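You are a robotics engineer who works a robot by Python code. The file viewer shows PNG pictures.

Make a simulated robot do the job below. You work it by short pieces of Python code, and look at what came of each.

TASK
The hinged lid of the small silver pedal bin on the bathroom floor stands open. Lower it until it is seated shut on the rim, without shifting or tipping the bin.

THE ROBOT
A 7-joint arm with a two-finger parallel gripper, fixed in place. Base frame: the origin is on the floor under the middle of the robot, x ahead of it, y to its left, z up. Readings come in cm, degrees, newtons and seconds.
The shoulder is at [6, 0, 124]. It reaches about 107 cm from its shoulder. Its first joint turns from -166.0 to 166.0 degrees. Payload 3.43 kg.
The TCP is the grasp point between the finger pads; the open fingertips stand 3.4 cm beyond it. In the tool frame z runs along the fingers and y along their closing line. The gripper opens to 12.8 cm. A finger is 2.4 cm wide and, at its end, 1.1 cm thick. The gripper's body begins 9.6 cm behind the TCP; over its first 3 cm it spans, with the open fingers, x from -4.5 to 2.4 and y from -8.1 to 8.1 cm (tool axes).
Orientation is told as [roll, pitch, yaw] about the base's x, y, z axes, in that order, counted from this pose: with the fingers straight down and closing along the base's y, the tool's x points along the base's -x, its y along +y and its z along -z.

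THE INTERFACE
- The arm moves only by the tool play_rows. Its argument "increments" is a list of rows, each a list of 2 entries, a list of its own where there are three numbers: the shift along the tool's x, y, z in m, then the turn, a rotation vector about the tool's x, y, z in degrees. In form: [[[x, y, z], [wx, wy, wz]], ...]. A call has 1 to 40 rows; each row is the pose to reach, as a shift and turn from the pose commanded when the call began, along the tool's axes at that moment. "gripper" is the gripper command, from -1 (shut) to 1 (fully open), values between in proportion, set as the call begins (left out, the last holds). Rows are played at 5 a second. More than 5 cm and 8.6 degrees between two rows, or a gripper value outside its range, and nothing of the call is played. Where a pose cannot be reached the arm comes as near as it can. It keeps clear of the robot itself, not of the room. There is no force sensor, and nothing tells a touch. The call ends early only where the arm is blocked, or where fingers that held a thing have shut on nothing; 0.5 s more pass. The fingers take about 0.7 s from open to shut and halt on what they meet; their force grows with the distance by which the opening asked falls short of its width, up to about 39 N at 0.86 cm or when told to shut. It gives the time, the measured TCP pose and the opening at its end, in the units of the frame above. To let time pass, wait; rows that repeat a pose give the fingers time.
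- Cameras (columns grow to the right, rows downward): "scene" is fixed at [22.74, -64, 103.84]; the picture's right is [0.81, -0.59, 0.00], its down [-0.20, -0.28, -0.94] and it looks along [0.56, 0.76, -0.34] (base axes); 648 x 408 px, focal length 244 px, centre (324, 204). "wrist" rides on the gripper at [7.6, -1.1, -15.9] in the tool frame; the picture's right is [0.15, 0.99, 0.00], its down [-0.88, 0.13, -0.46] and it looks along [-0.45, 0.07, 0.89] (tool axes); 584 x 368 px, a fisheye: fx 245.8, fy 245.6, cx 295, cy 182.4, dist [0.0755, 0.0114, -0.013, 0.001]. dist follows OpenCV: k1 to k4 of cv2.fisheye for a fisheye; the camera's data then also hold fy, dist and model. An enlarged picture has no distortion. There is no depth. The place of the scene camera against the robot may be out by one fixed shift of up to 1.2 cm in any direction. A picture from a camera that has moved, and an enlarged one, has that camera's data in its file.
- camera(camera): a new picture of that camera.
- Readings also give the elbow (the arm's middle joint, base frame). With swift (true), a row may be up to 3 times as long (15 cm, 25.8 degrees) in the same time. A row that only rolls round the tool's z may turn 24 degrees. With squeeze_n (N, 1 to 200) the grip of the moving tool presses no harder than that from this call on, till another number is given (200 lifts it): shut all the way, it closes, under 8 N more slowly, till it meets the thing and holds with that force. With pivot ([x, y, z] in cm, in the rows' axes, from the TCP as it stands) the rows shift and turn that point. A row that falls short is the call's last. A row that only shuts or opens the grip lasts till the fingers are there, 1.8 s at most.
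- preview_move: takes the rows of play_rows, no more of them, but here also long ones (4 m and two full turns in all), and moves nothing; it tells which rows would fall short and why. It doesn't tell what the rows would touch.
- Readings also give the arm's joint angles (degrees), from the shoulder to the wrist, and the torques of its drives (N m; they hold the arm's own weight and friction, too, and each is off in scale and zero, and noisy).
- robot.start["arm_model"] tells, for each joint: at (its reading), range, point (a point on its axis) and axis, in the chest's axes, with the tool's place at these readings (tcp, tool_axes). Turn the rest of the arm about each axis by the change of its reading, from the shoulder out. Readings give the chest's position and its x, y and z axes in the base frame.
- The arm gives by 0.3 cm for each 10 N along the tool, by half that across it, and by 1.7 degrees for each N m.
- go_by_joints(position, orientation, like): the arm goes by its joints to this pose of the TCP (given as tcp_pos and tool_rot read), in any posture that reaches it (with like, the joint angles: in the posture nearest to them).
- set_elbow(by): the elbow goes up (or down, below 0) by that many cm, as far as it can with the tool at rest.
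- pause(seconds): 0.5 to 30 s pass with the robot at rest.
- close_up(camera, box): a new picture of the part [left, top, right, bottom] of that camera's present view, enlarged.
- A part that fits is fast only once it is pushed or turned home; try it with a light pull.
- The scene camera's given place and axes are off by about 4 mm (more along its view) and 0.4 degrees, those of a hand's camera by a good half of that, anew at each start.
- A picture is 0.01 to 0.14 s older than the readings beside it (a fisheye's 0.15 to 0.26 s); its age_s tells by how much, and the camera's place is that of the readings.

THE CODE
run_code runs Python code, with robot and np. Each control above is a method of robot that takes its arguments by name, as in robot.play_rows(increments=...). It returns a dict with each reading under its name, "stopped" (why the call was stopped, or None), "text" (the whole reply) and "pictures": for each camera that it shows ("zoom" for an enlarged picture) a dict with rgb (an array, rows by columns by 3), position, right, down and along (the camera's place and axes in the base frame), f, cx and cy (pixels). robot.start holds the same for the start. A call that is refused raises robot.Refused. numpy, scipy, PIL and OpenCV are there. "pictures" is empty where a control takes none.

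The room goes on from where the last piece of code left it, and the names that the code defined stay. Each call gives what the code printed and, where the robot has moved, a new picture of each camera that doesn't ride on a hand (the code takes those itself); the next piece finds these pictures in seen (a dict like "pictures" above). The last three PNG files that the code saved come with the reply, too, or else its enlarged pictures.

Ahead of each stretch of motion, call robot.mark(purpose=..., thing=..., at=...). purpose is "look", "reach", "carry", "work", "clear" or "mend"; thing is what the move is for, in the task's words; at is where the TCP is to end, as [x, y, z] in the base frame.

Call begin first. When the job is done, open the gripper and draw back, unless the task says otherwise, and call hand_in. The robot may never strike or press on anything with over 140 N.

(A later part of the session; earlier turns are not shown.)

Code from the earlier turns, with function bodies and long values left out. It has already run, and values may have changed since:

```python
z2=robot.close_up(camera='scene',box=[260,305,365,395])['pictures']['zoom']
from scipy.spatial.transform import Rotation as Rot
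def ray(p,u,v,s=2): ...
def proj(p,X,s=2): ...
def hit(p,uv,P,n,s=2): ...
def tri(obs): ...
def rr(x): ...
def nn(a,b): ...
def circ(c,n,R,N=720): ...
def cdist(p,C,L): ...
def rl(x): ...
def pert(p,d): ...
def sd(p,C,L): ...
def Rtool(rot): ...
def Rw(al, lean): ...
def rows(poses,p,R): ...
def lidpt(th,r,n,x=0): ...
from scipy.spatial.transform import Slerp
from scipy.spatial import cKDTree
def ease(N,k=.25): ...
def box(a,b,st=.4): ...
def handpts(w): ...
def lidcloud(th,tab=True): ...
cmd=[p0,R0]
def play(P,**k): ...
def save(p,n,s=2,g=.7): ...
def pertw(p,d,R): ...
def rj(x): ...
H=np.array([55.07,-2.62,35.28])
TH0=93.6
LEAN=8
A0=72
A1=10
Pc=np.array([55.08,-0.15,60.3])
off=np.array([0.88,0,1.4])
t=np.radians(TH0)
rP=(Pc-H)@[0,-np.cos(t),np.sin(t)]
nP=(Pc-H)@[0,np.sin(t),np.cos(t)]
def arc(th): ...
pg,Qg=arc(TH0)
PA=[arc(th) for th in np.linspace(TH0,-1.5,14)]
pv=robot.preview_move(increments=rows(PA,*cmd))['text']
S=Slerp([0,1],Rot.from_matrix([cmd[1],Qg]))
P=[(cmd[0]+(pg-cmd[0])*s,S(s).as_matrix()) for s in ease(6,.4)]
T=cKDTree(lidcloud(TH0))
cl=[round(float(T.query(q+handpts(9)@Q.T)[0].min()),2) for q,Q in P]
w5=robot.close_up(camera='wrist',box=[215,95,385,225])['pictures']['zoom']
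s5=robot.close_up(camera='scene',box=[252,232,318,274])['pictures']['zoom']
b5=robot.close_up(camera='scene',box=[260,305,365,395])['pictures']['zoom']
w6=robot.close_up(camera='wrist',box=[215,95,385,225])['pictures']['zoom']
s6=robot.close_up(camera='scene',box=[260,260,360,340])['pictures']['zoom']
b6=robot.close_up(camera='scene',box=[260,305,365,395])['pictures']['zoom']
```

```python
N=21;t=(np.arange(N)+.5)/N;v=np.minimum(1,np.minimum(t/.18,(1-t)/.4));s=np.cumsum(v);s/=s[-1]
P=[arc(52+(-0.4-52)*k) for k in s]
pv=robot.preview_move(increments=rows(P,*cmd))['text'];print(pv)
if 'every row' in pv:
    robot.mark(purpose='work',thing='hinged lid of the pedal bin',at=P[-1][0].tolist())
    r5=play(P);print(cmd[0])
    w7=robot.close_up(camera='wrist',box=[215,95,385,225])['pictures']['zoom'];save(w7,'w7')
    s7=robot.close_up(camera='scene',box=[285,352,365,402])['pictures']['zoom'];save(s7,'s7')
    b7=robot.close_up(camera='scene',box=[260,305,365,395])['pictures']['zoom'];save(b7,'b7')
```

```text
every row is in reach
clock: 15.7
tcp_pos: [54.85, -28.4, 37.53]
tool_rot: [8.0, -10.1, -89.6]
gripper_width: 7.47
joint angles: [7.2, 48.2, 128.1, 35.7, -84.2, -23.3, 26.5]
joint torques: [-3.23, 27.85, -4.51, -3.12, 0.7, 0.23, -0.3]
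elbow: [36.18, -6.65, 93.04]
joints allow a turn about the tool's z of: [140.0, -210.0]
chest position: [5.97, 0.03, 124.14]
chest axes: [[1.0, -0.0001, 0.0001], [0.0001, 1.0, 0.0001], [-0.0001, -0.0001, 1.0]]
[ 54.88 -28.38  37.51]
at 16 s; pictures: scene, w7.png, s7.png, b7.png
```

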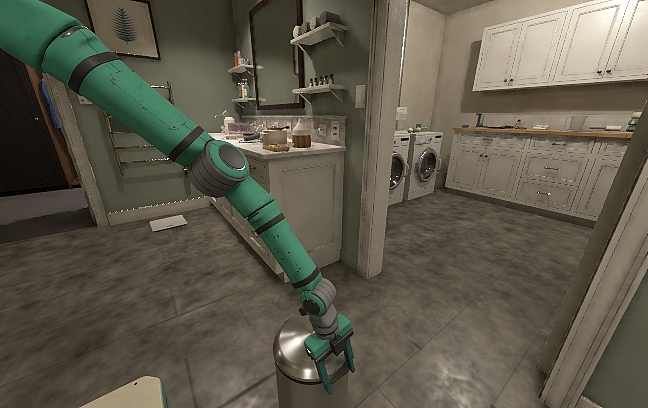

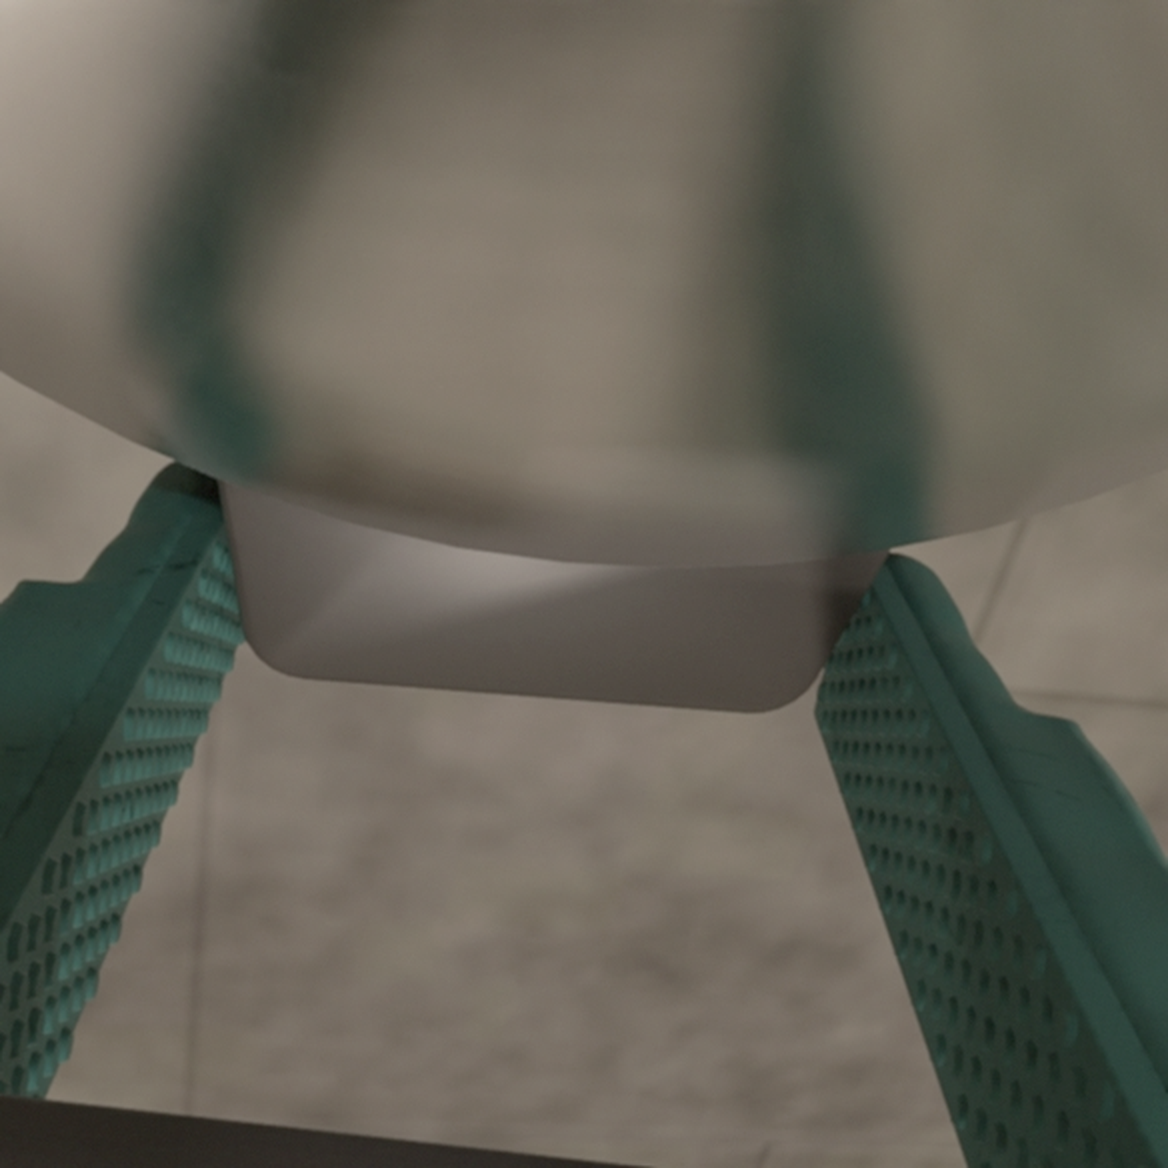

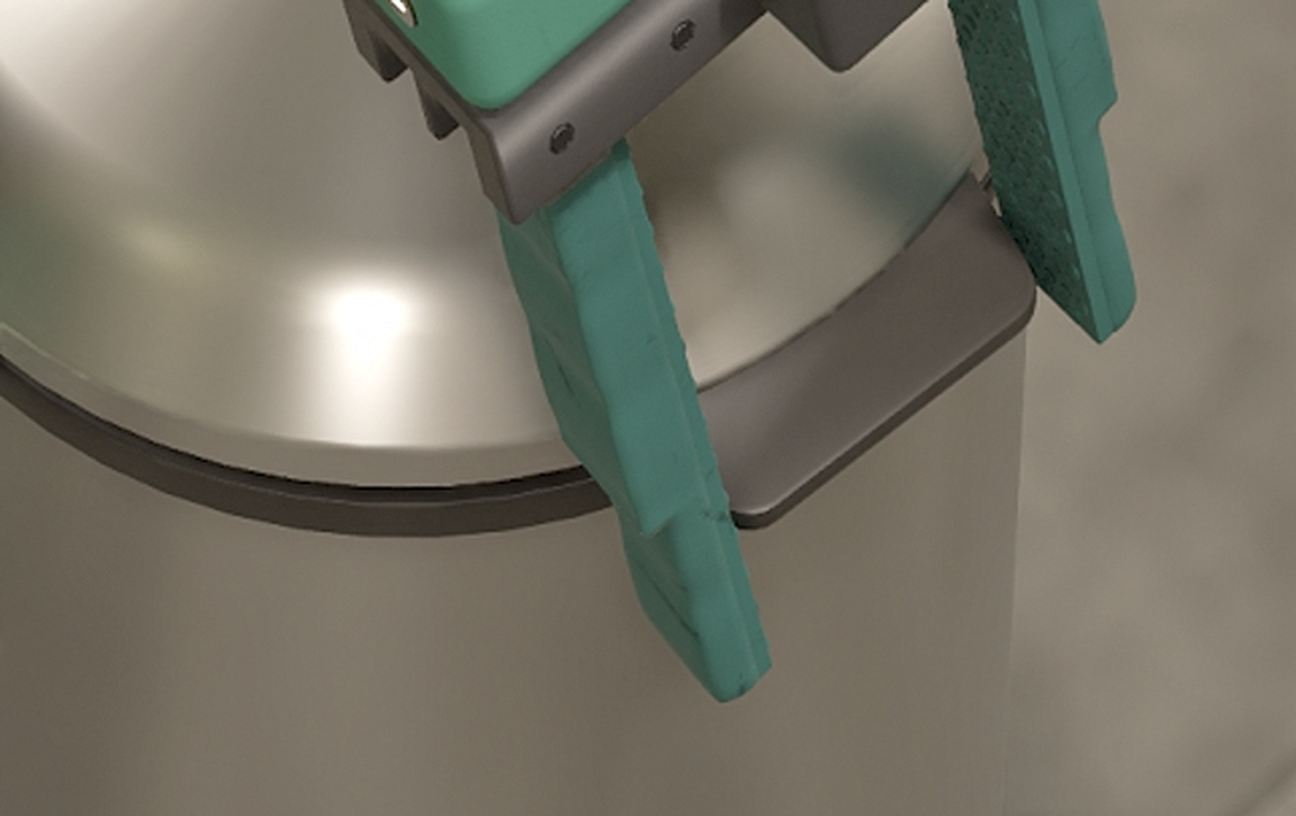

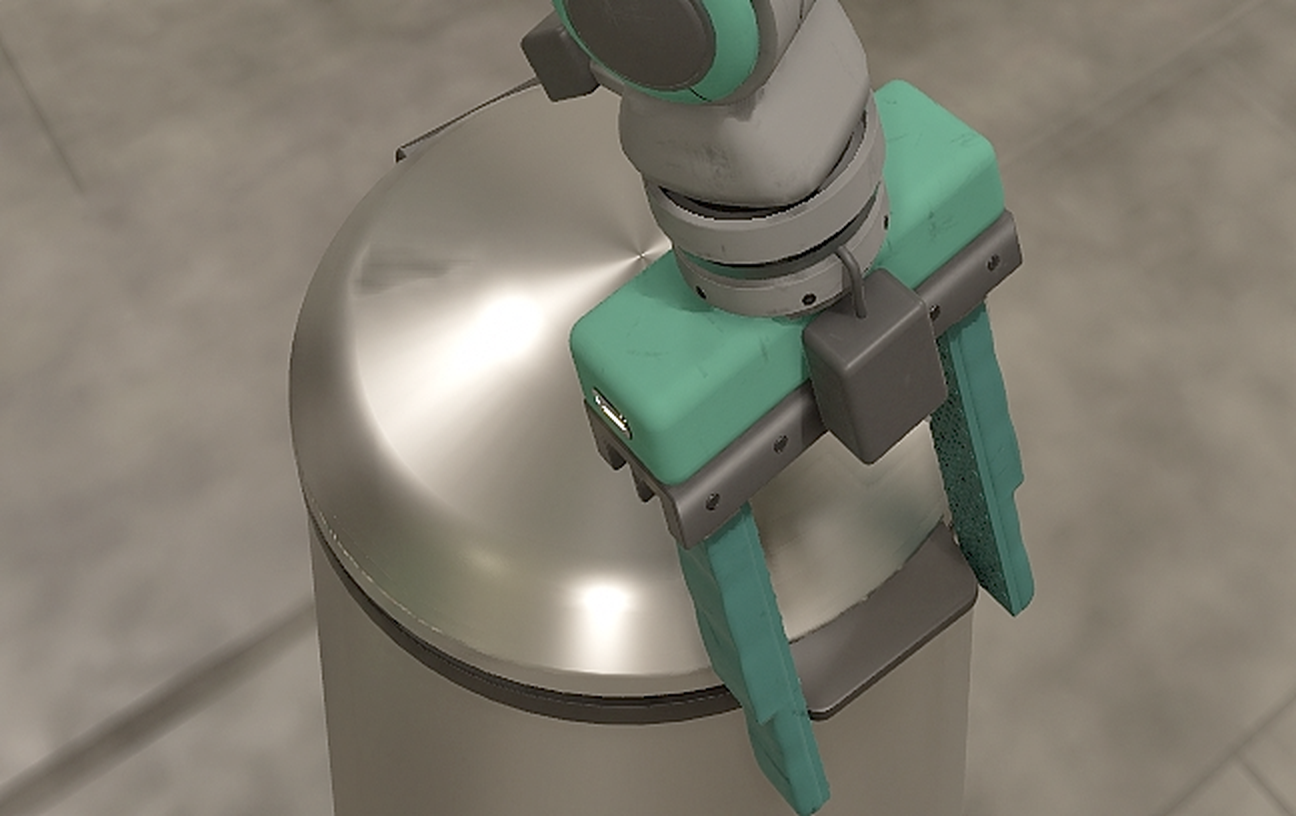

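```python
q,Q=cmd
P=[(q+np.array([0,0,-.5])*k,Q) for k in (.35,.75,1)]
pv=robot.preview_move(increments=rows(P,*cmd))['text'];print(pv)
if 'every row' in pv:
    robot.mark(purpose='work',thing='hinged lid of the pedal bin',at=P[-1][0].tolist())
    r6=play(P);print(cmd[0])
    s8=robot.close_up(camera='scene',box=[285,352,365,402])['pictures']['zoom'];save(s8,'s8')
    b8=robot.close_up(camera='scene',box=[260,305,365,395])['pictures']['zoom'];save(b8,'b8')
```

```text
every row is in reach
clock: 16.5
tcp_pos: [54.88, -28.49, 37.02]
tool_rot: [7.9, -10.0, -89.6]
gripper_width: 7.48
joint angles: [7.2, 46.3, 123.2, 33.4, -82.4, -24.7, 29.9]
joint torques: [-2.9, 28.76, -4.33, -2.36, 0.79, 0.73, -0.38]
elbow: [35.12, -7.32, 92.3]
joints allow a turn about the tool's z of: [140.0, -210.0]
chest position: [5.96, 0.03, 124.14]
chest axes: [[1.0, -0.0001, 0.0001], [0.0001, 1.0, 0.0], [-0.0001, 0.0, 1.0]]
[ 54.88 -28.38  37.01]
at 16 s; pictures: scene, s8.png, b8.png
```

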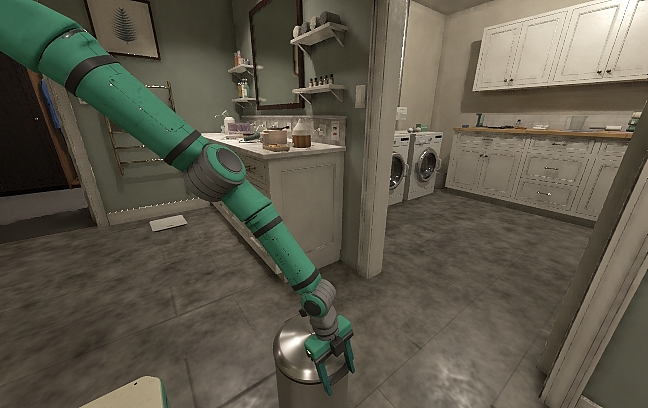

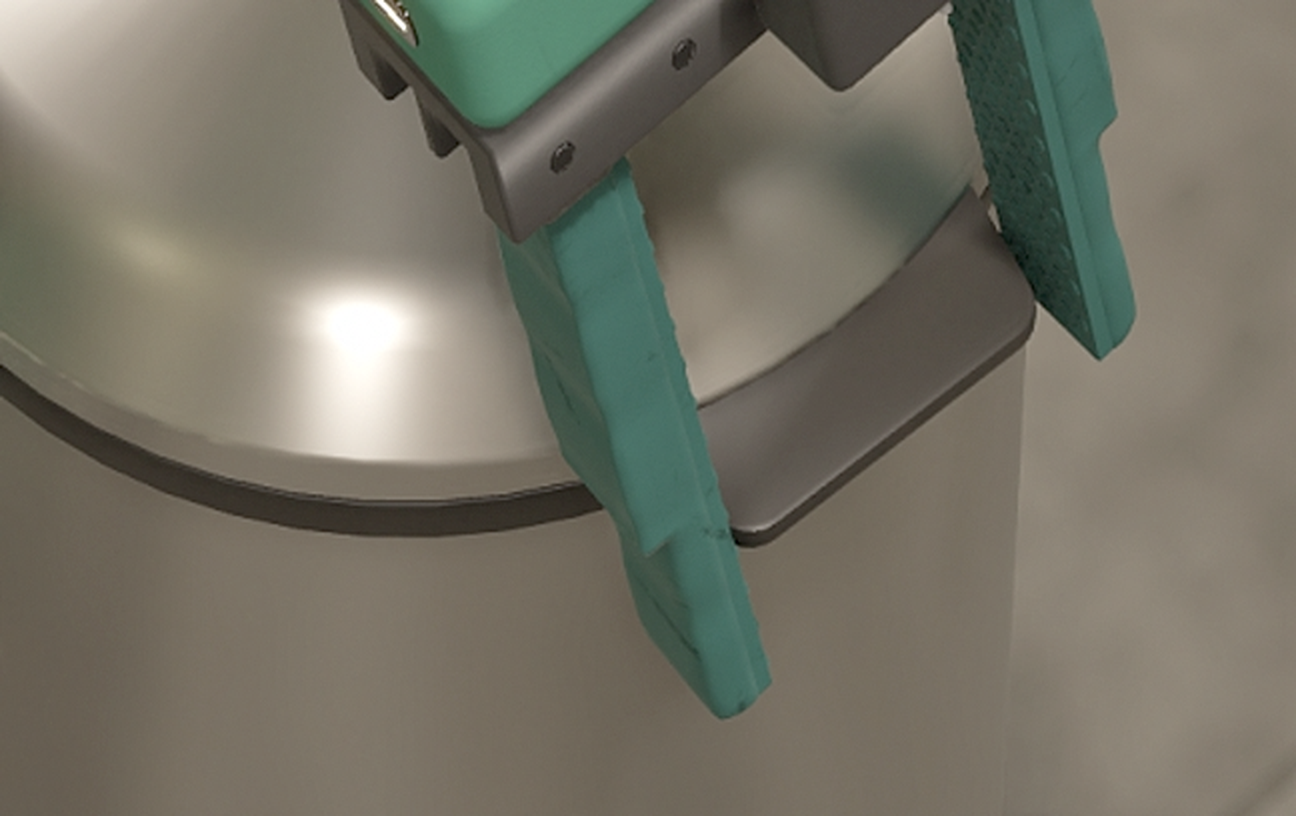

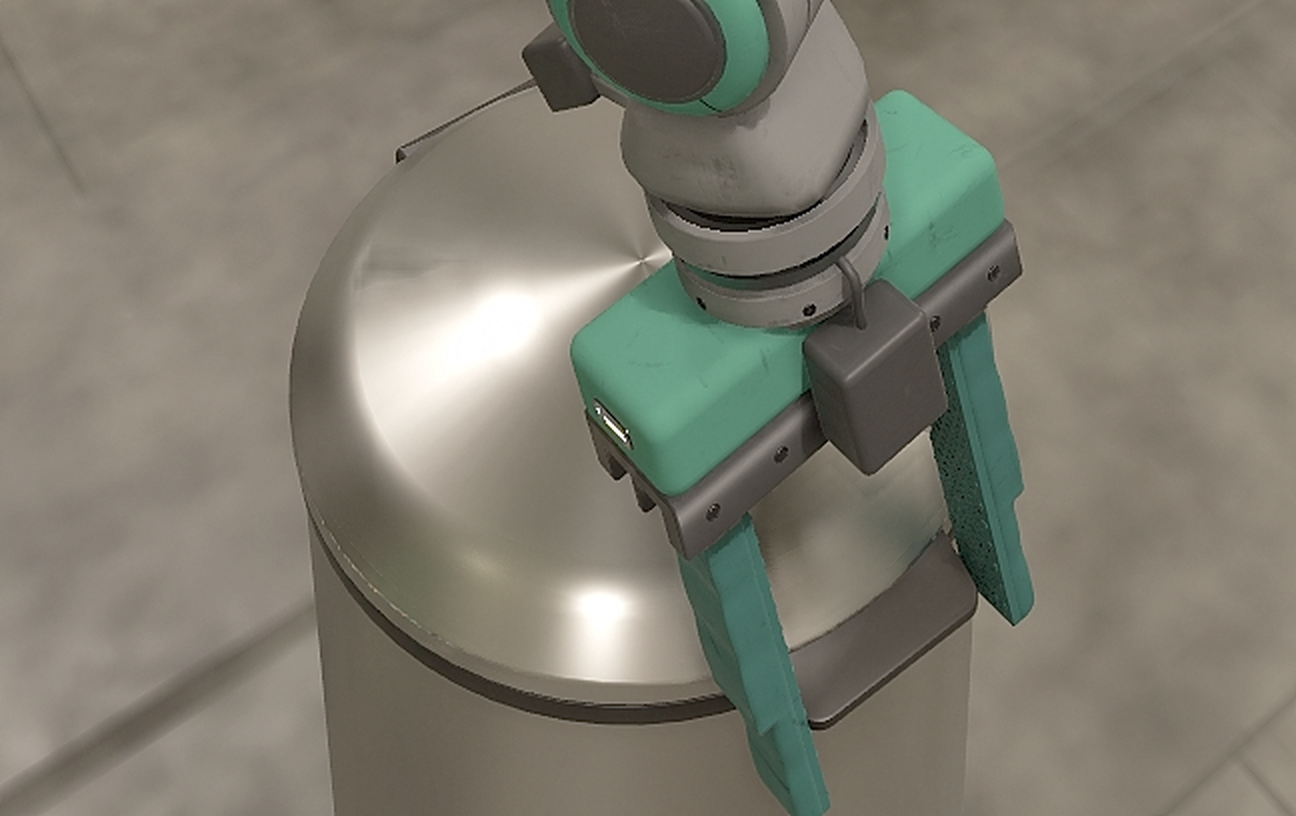

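```python
q,Q=cmd
P=[(q+np.array([0,0.03,-.5])*k,Q) for k in (.35,.75,1)]
pv=robot.preview_move(increments=rows(P,*cmd))['text'];print(pv)
if 'every row' in pv:
    robot.mark(purpose='work',thing='hinged lid of the pedal bin',at=P[-1][0].tolist())
    r7=play(P);print(cmd[0])
    s9=robot.close_up(camera='scene',box=[285,352,365,402])['pictures']['zoom'];save(s9,'s9')
    b9=robot.close_up(camera='scene',box=[260,305,365,395])['pictures']['zoom'];save(b9,'b9')
    for p in (s7,s8,s9): print(p['rgb'][238:272,195:210].mean((1,2)).astype(int))
```

```text
every row is in reach
clock: 17.3
tcp_pos: [54.89, -28.44, 36.59]
tool_rot: [7.9, -10.1, -89.5]
gripper_width: 7.57
joint angles: [8.2, 45.3, 121.4, 30.9, -84.1, -24.7, 33.0]
joint torques: [-3.12, 26.08, -3.36, -3.77, 0.89, 0.5, -0.23]
elbow: [34.69, -7.54, 92.0]
joints allow a turn about the tool's z of: [140.0, -210.0]
chest position: [5.96, 0.04, 124.15]
chest axes: [[1.0, -0.0001, 0.0002], [0.0001, 1.0, 0.0], [-0.0002, 0.0, 1.0]]
[ 54.88 -28.35  36.51]
[81 81 80 87 94 26  0 10 13 14 16 18 17 36 43 34 28 26 26 26 27 27 27 27
 27 28 28 28 25 27 45 75 78 77]
[79 79 79 79 80 80 79 80 80 78 89 81 31 45 49 30 23 22 23 24 25 25 25 26
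 26 26 25 27 24 26 44 75 78 76]
[79 79 79 79 79 79 79 80 80 78 88 81 31 45 49 30 22 23 24 23 25 25 25 26
 25 26 26 27 24 25 43 74 77 76]
at 17 s; pictures: scene, s9.png, b9.png
```

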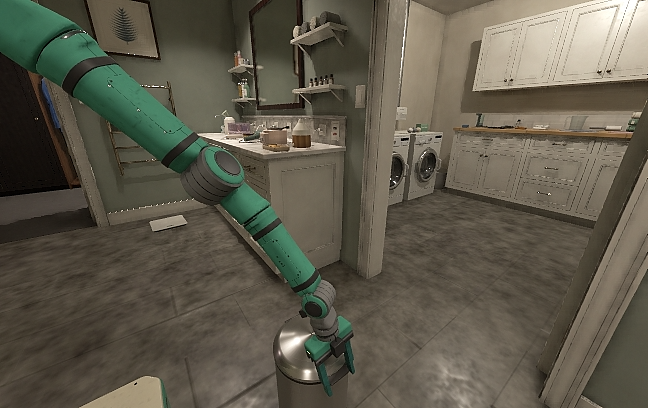

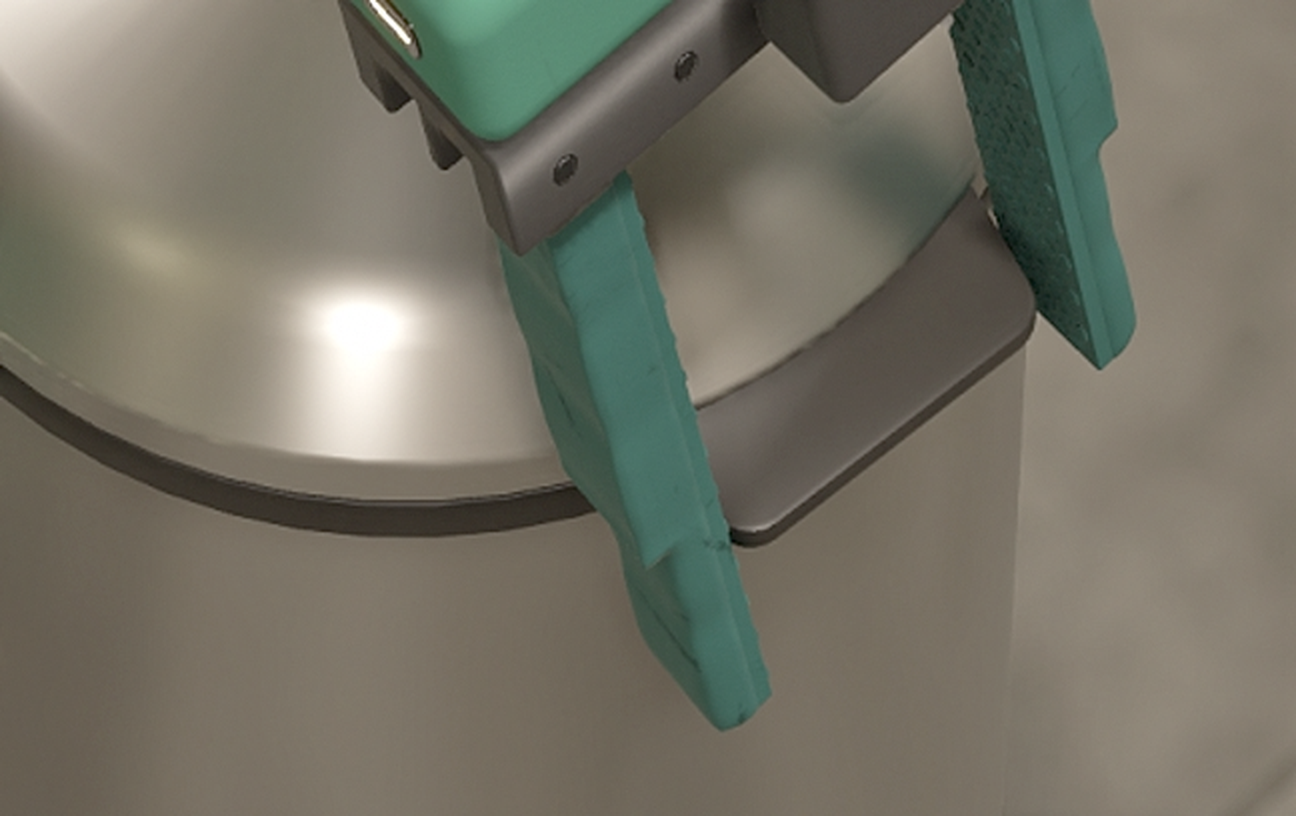

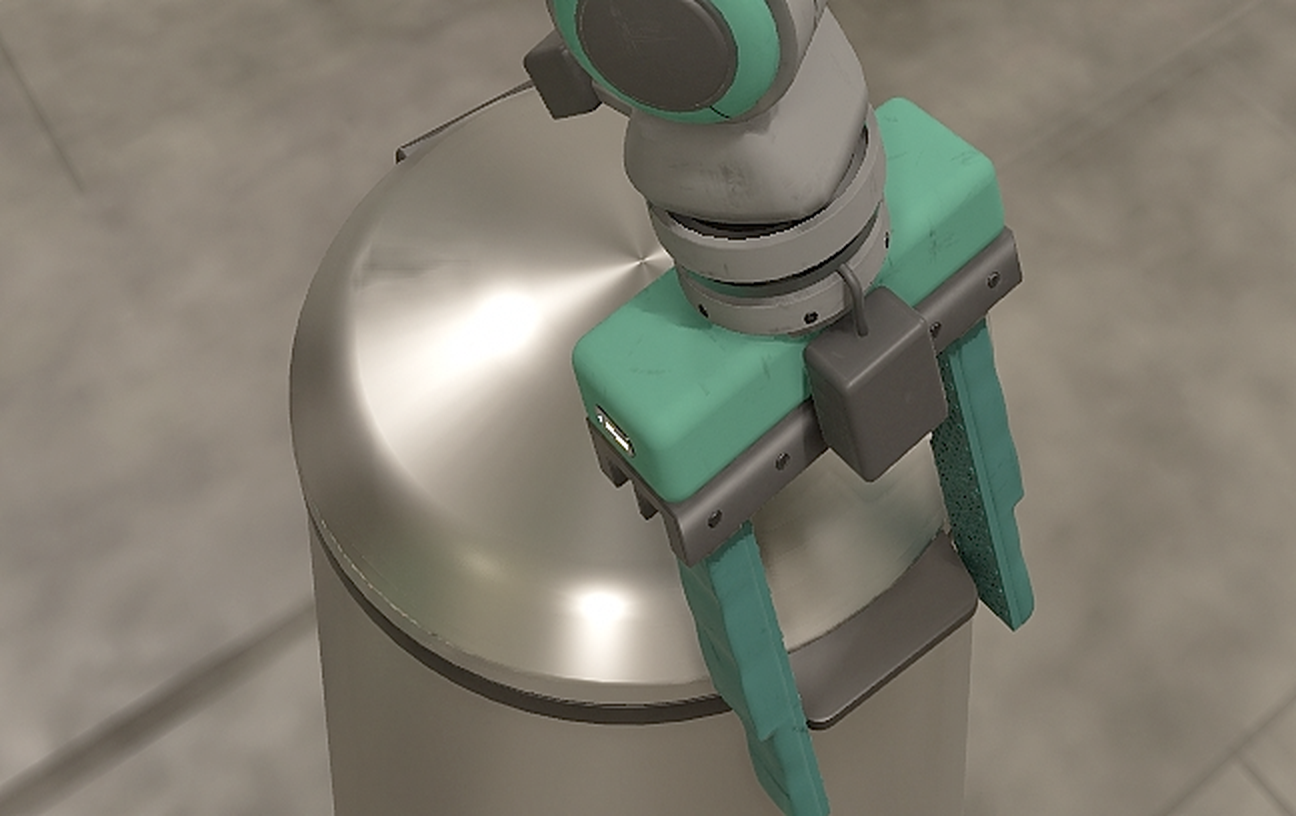

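```python
q,Q=cmd
end=q+np.array([-4,-2.5,20])
P=[(q+np.array([-2.6*k-1.4*k*k,-2.5*(1-(1-k)**2),20*k]),Q) for k in ease(9,.35)]
pv=robot.preview_move(increments=rows(P,*cmd))['text'];print(pv)
if 'every row' in pv:
    robot.mark(purpose='clear',thing='hinged lid of the pedal bin',at=end.tolist())
    r8=play([(q,Q)],gripper=1)
    if r8['gripper_width']>10:
        r9=play(P)
    s10=robot.close_up(camera='scene',box=[285,352,365,402])['pictures']['zoom'];save(s10,'s10')
    b10=robot.close_up(camera='scene',box=[260,305,365,395])['pictures']['zoom'];save(b10,'b10')
    w10=robot.camera(camera='wrist')['pictures']['wrist'];save(w10,'w10')
    for p in (s9,s10): print(p['rgb'][238:272,195:210].mean((1,2)).astype(int))
    for p in (z2,b10): print(p['rgb'][355:368,310:330].mean((1,2)).astype(int),p['rgb'][385:395,158:172].mean((0,2)).astype(int))
```

```text
every row is in reach
clock: 18.0
tcp_pos: [54.91, -28.37, 36.4]
tool_rot: [7.8, -9.9, -89.8]
gripper_width: 12.78
joint angles: [8.9, 44.7, 120.2, 29.3, -85.4, -25.0, 35.5]
joint torques: [-1.18, 25.5, -4.23, -0.47, 0.32, 0.77, -0.4]
elbow: [34.08, -7.83, 91.7]
joints allow a turn about the tool's z of: [140.0, -210.0]
chest position: [5.98, 0.03, 124.14]
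chest axes: [[1.0, -0.0001, 0.0001], [0.0001, 1.0, 0.0], [-0.0001, 0.0, 1.0]]
clock: 20.2
tcp_pos: [50.99, -30.82, 56.49]
tool_rot: [7.9, -9.9, -89.8]
gripper_width: 12.78
joint angles: [-13.1, 63.8, 123.5, 86.5, -50.8, -49.1, -6.8]
joint torques: [-0.22, 24.43, -9.95, 3.39, 0.32, 0.56, -0.33]
elbow: [43.8, 5.11, 102.82]
joints allow a turn about the tool's z of: [200.0, -220.0]
chest position: [5.97, 0.04, 124.14]
chest axes: [[1.0, -0.0001, 0.0001], [0.0001, 1.0, 0.0], [-0.0001, 0.0, 1.0]]
[79 79 79 79 79 79 79 80 80 78 88 81 31 45 49 30 22 23 24 23 25 25 25 26
 25 26 26 27 24 25 43 74 77 76]
[81 81 81 81 81 81 81 81 82 81 91 83 31 46 53 36 30 28 28 28 28 30 29 30
 29 29 29 30 28 28 44 74 77 76]
[28 31 31 31 30 31 28 29 89 77 77 77 77] [99 98 98 97 96 96 99 89 56 61 61 62 61 61]
[28 28 28 29 29 29 20 60 81 75 76 76 77] [99 99 98 97 97 96 98 93 57 61 62 61 61 61]
at 20 s; pictures: scene, s10.png, b10.png, w10.png
```

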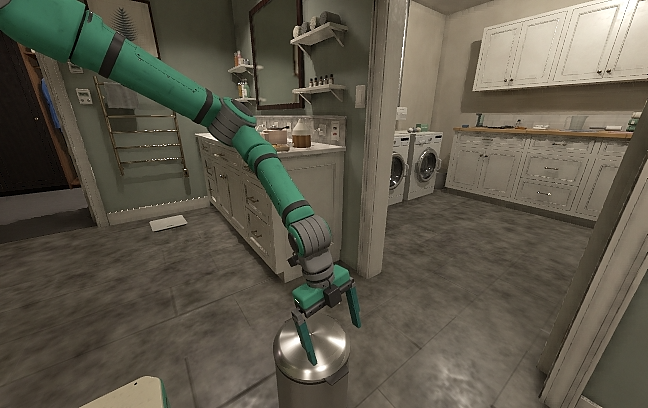

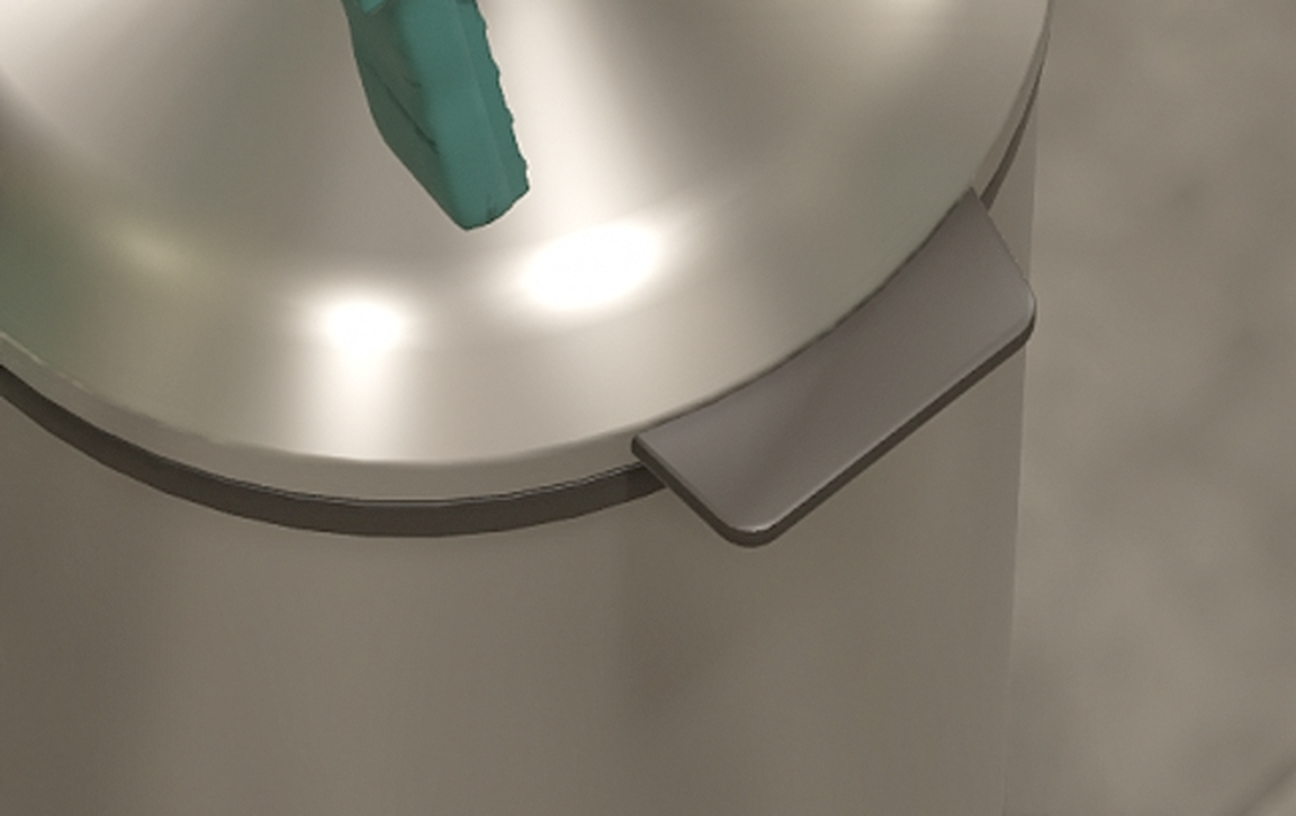

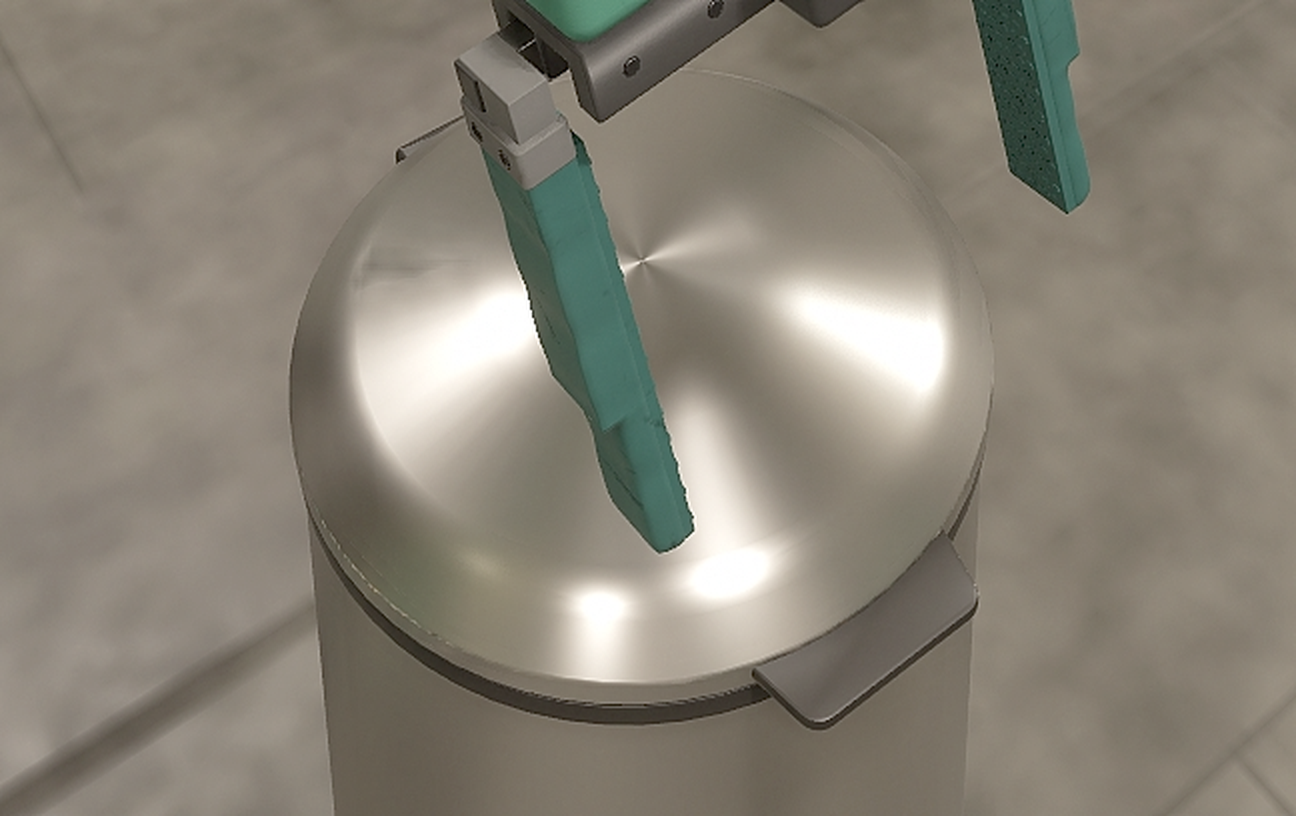

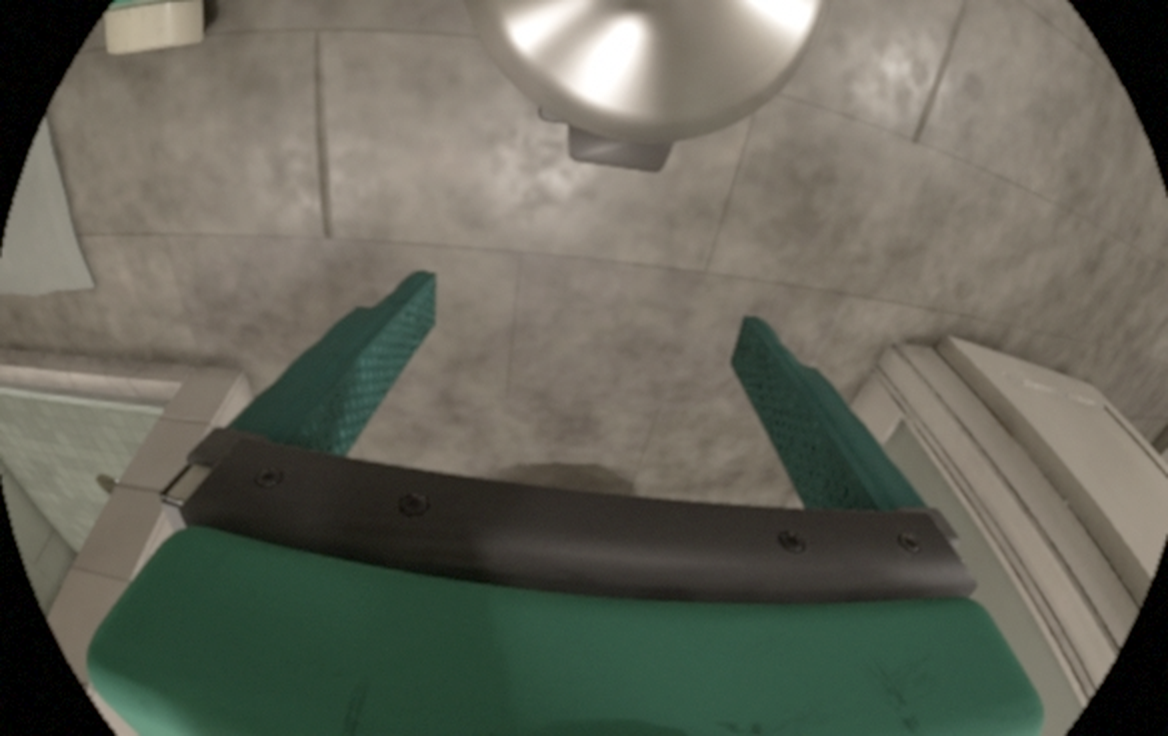

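Request:
hand_in()

```text
Handed in.
```

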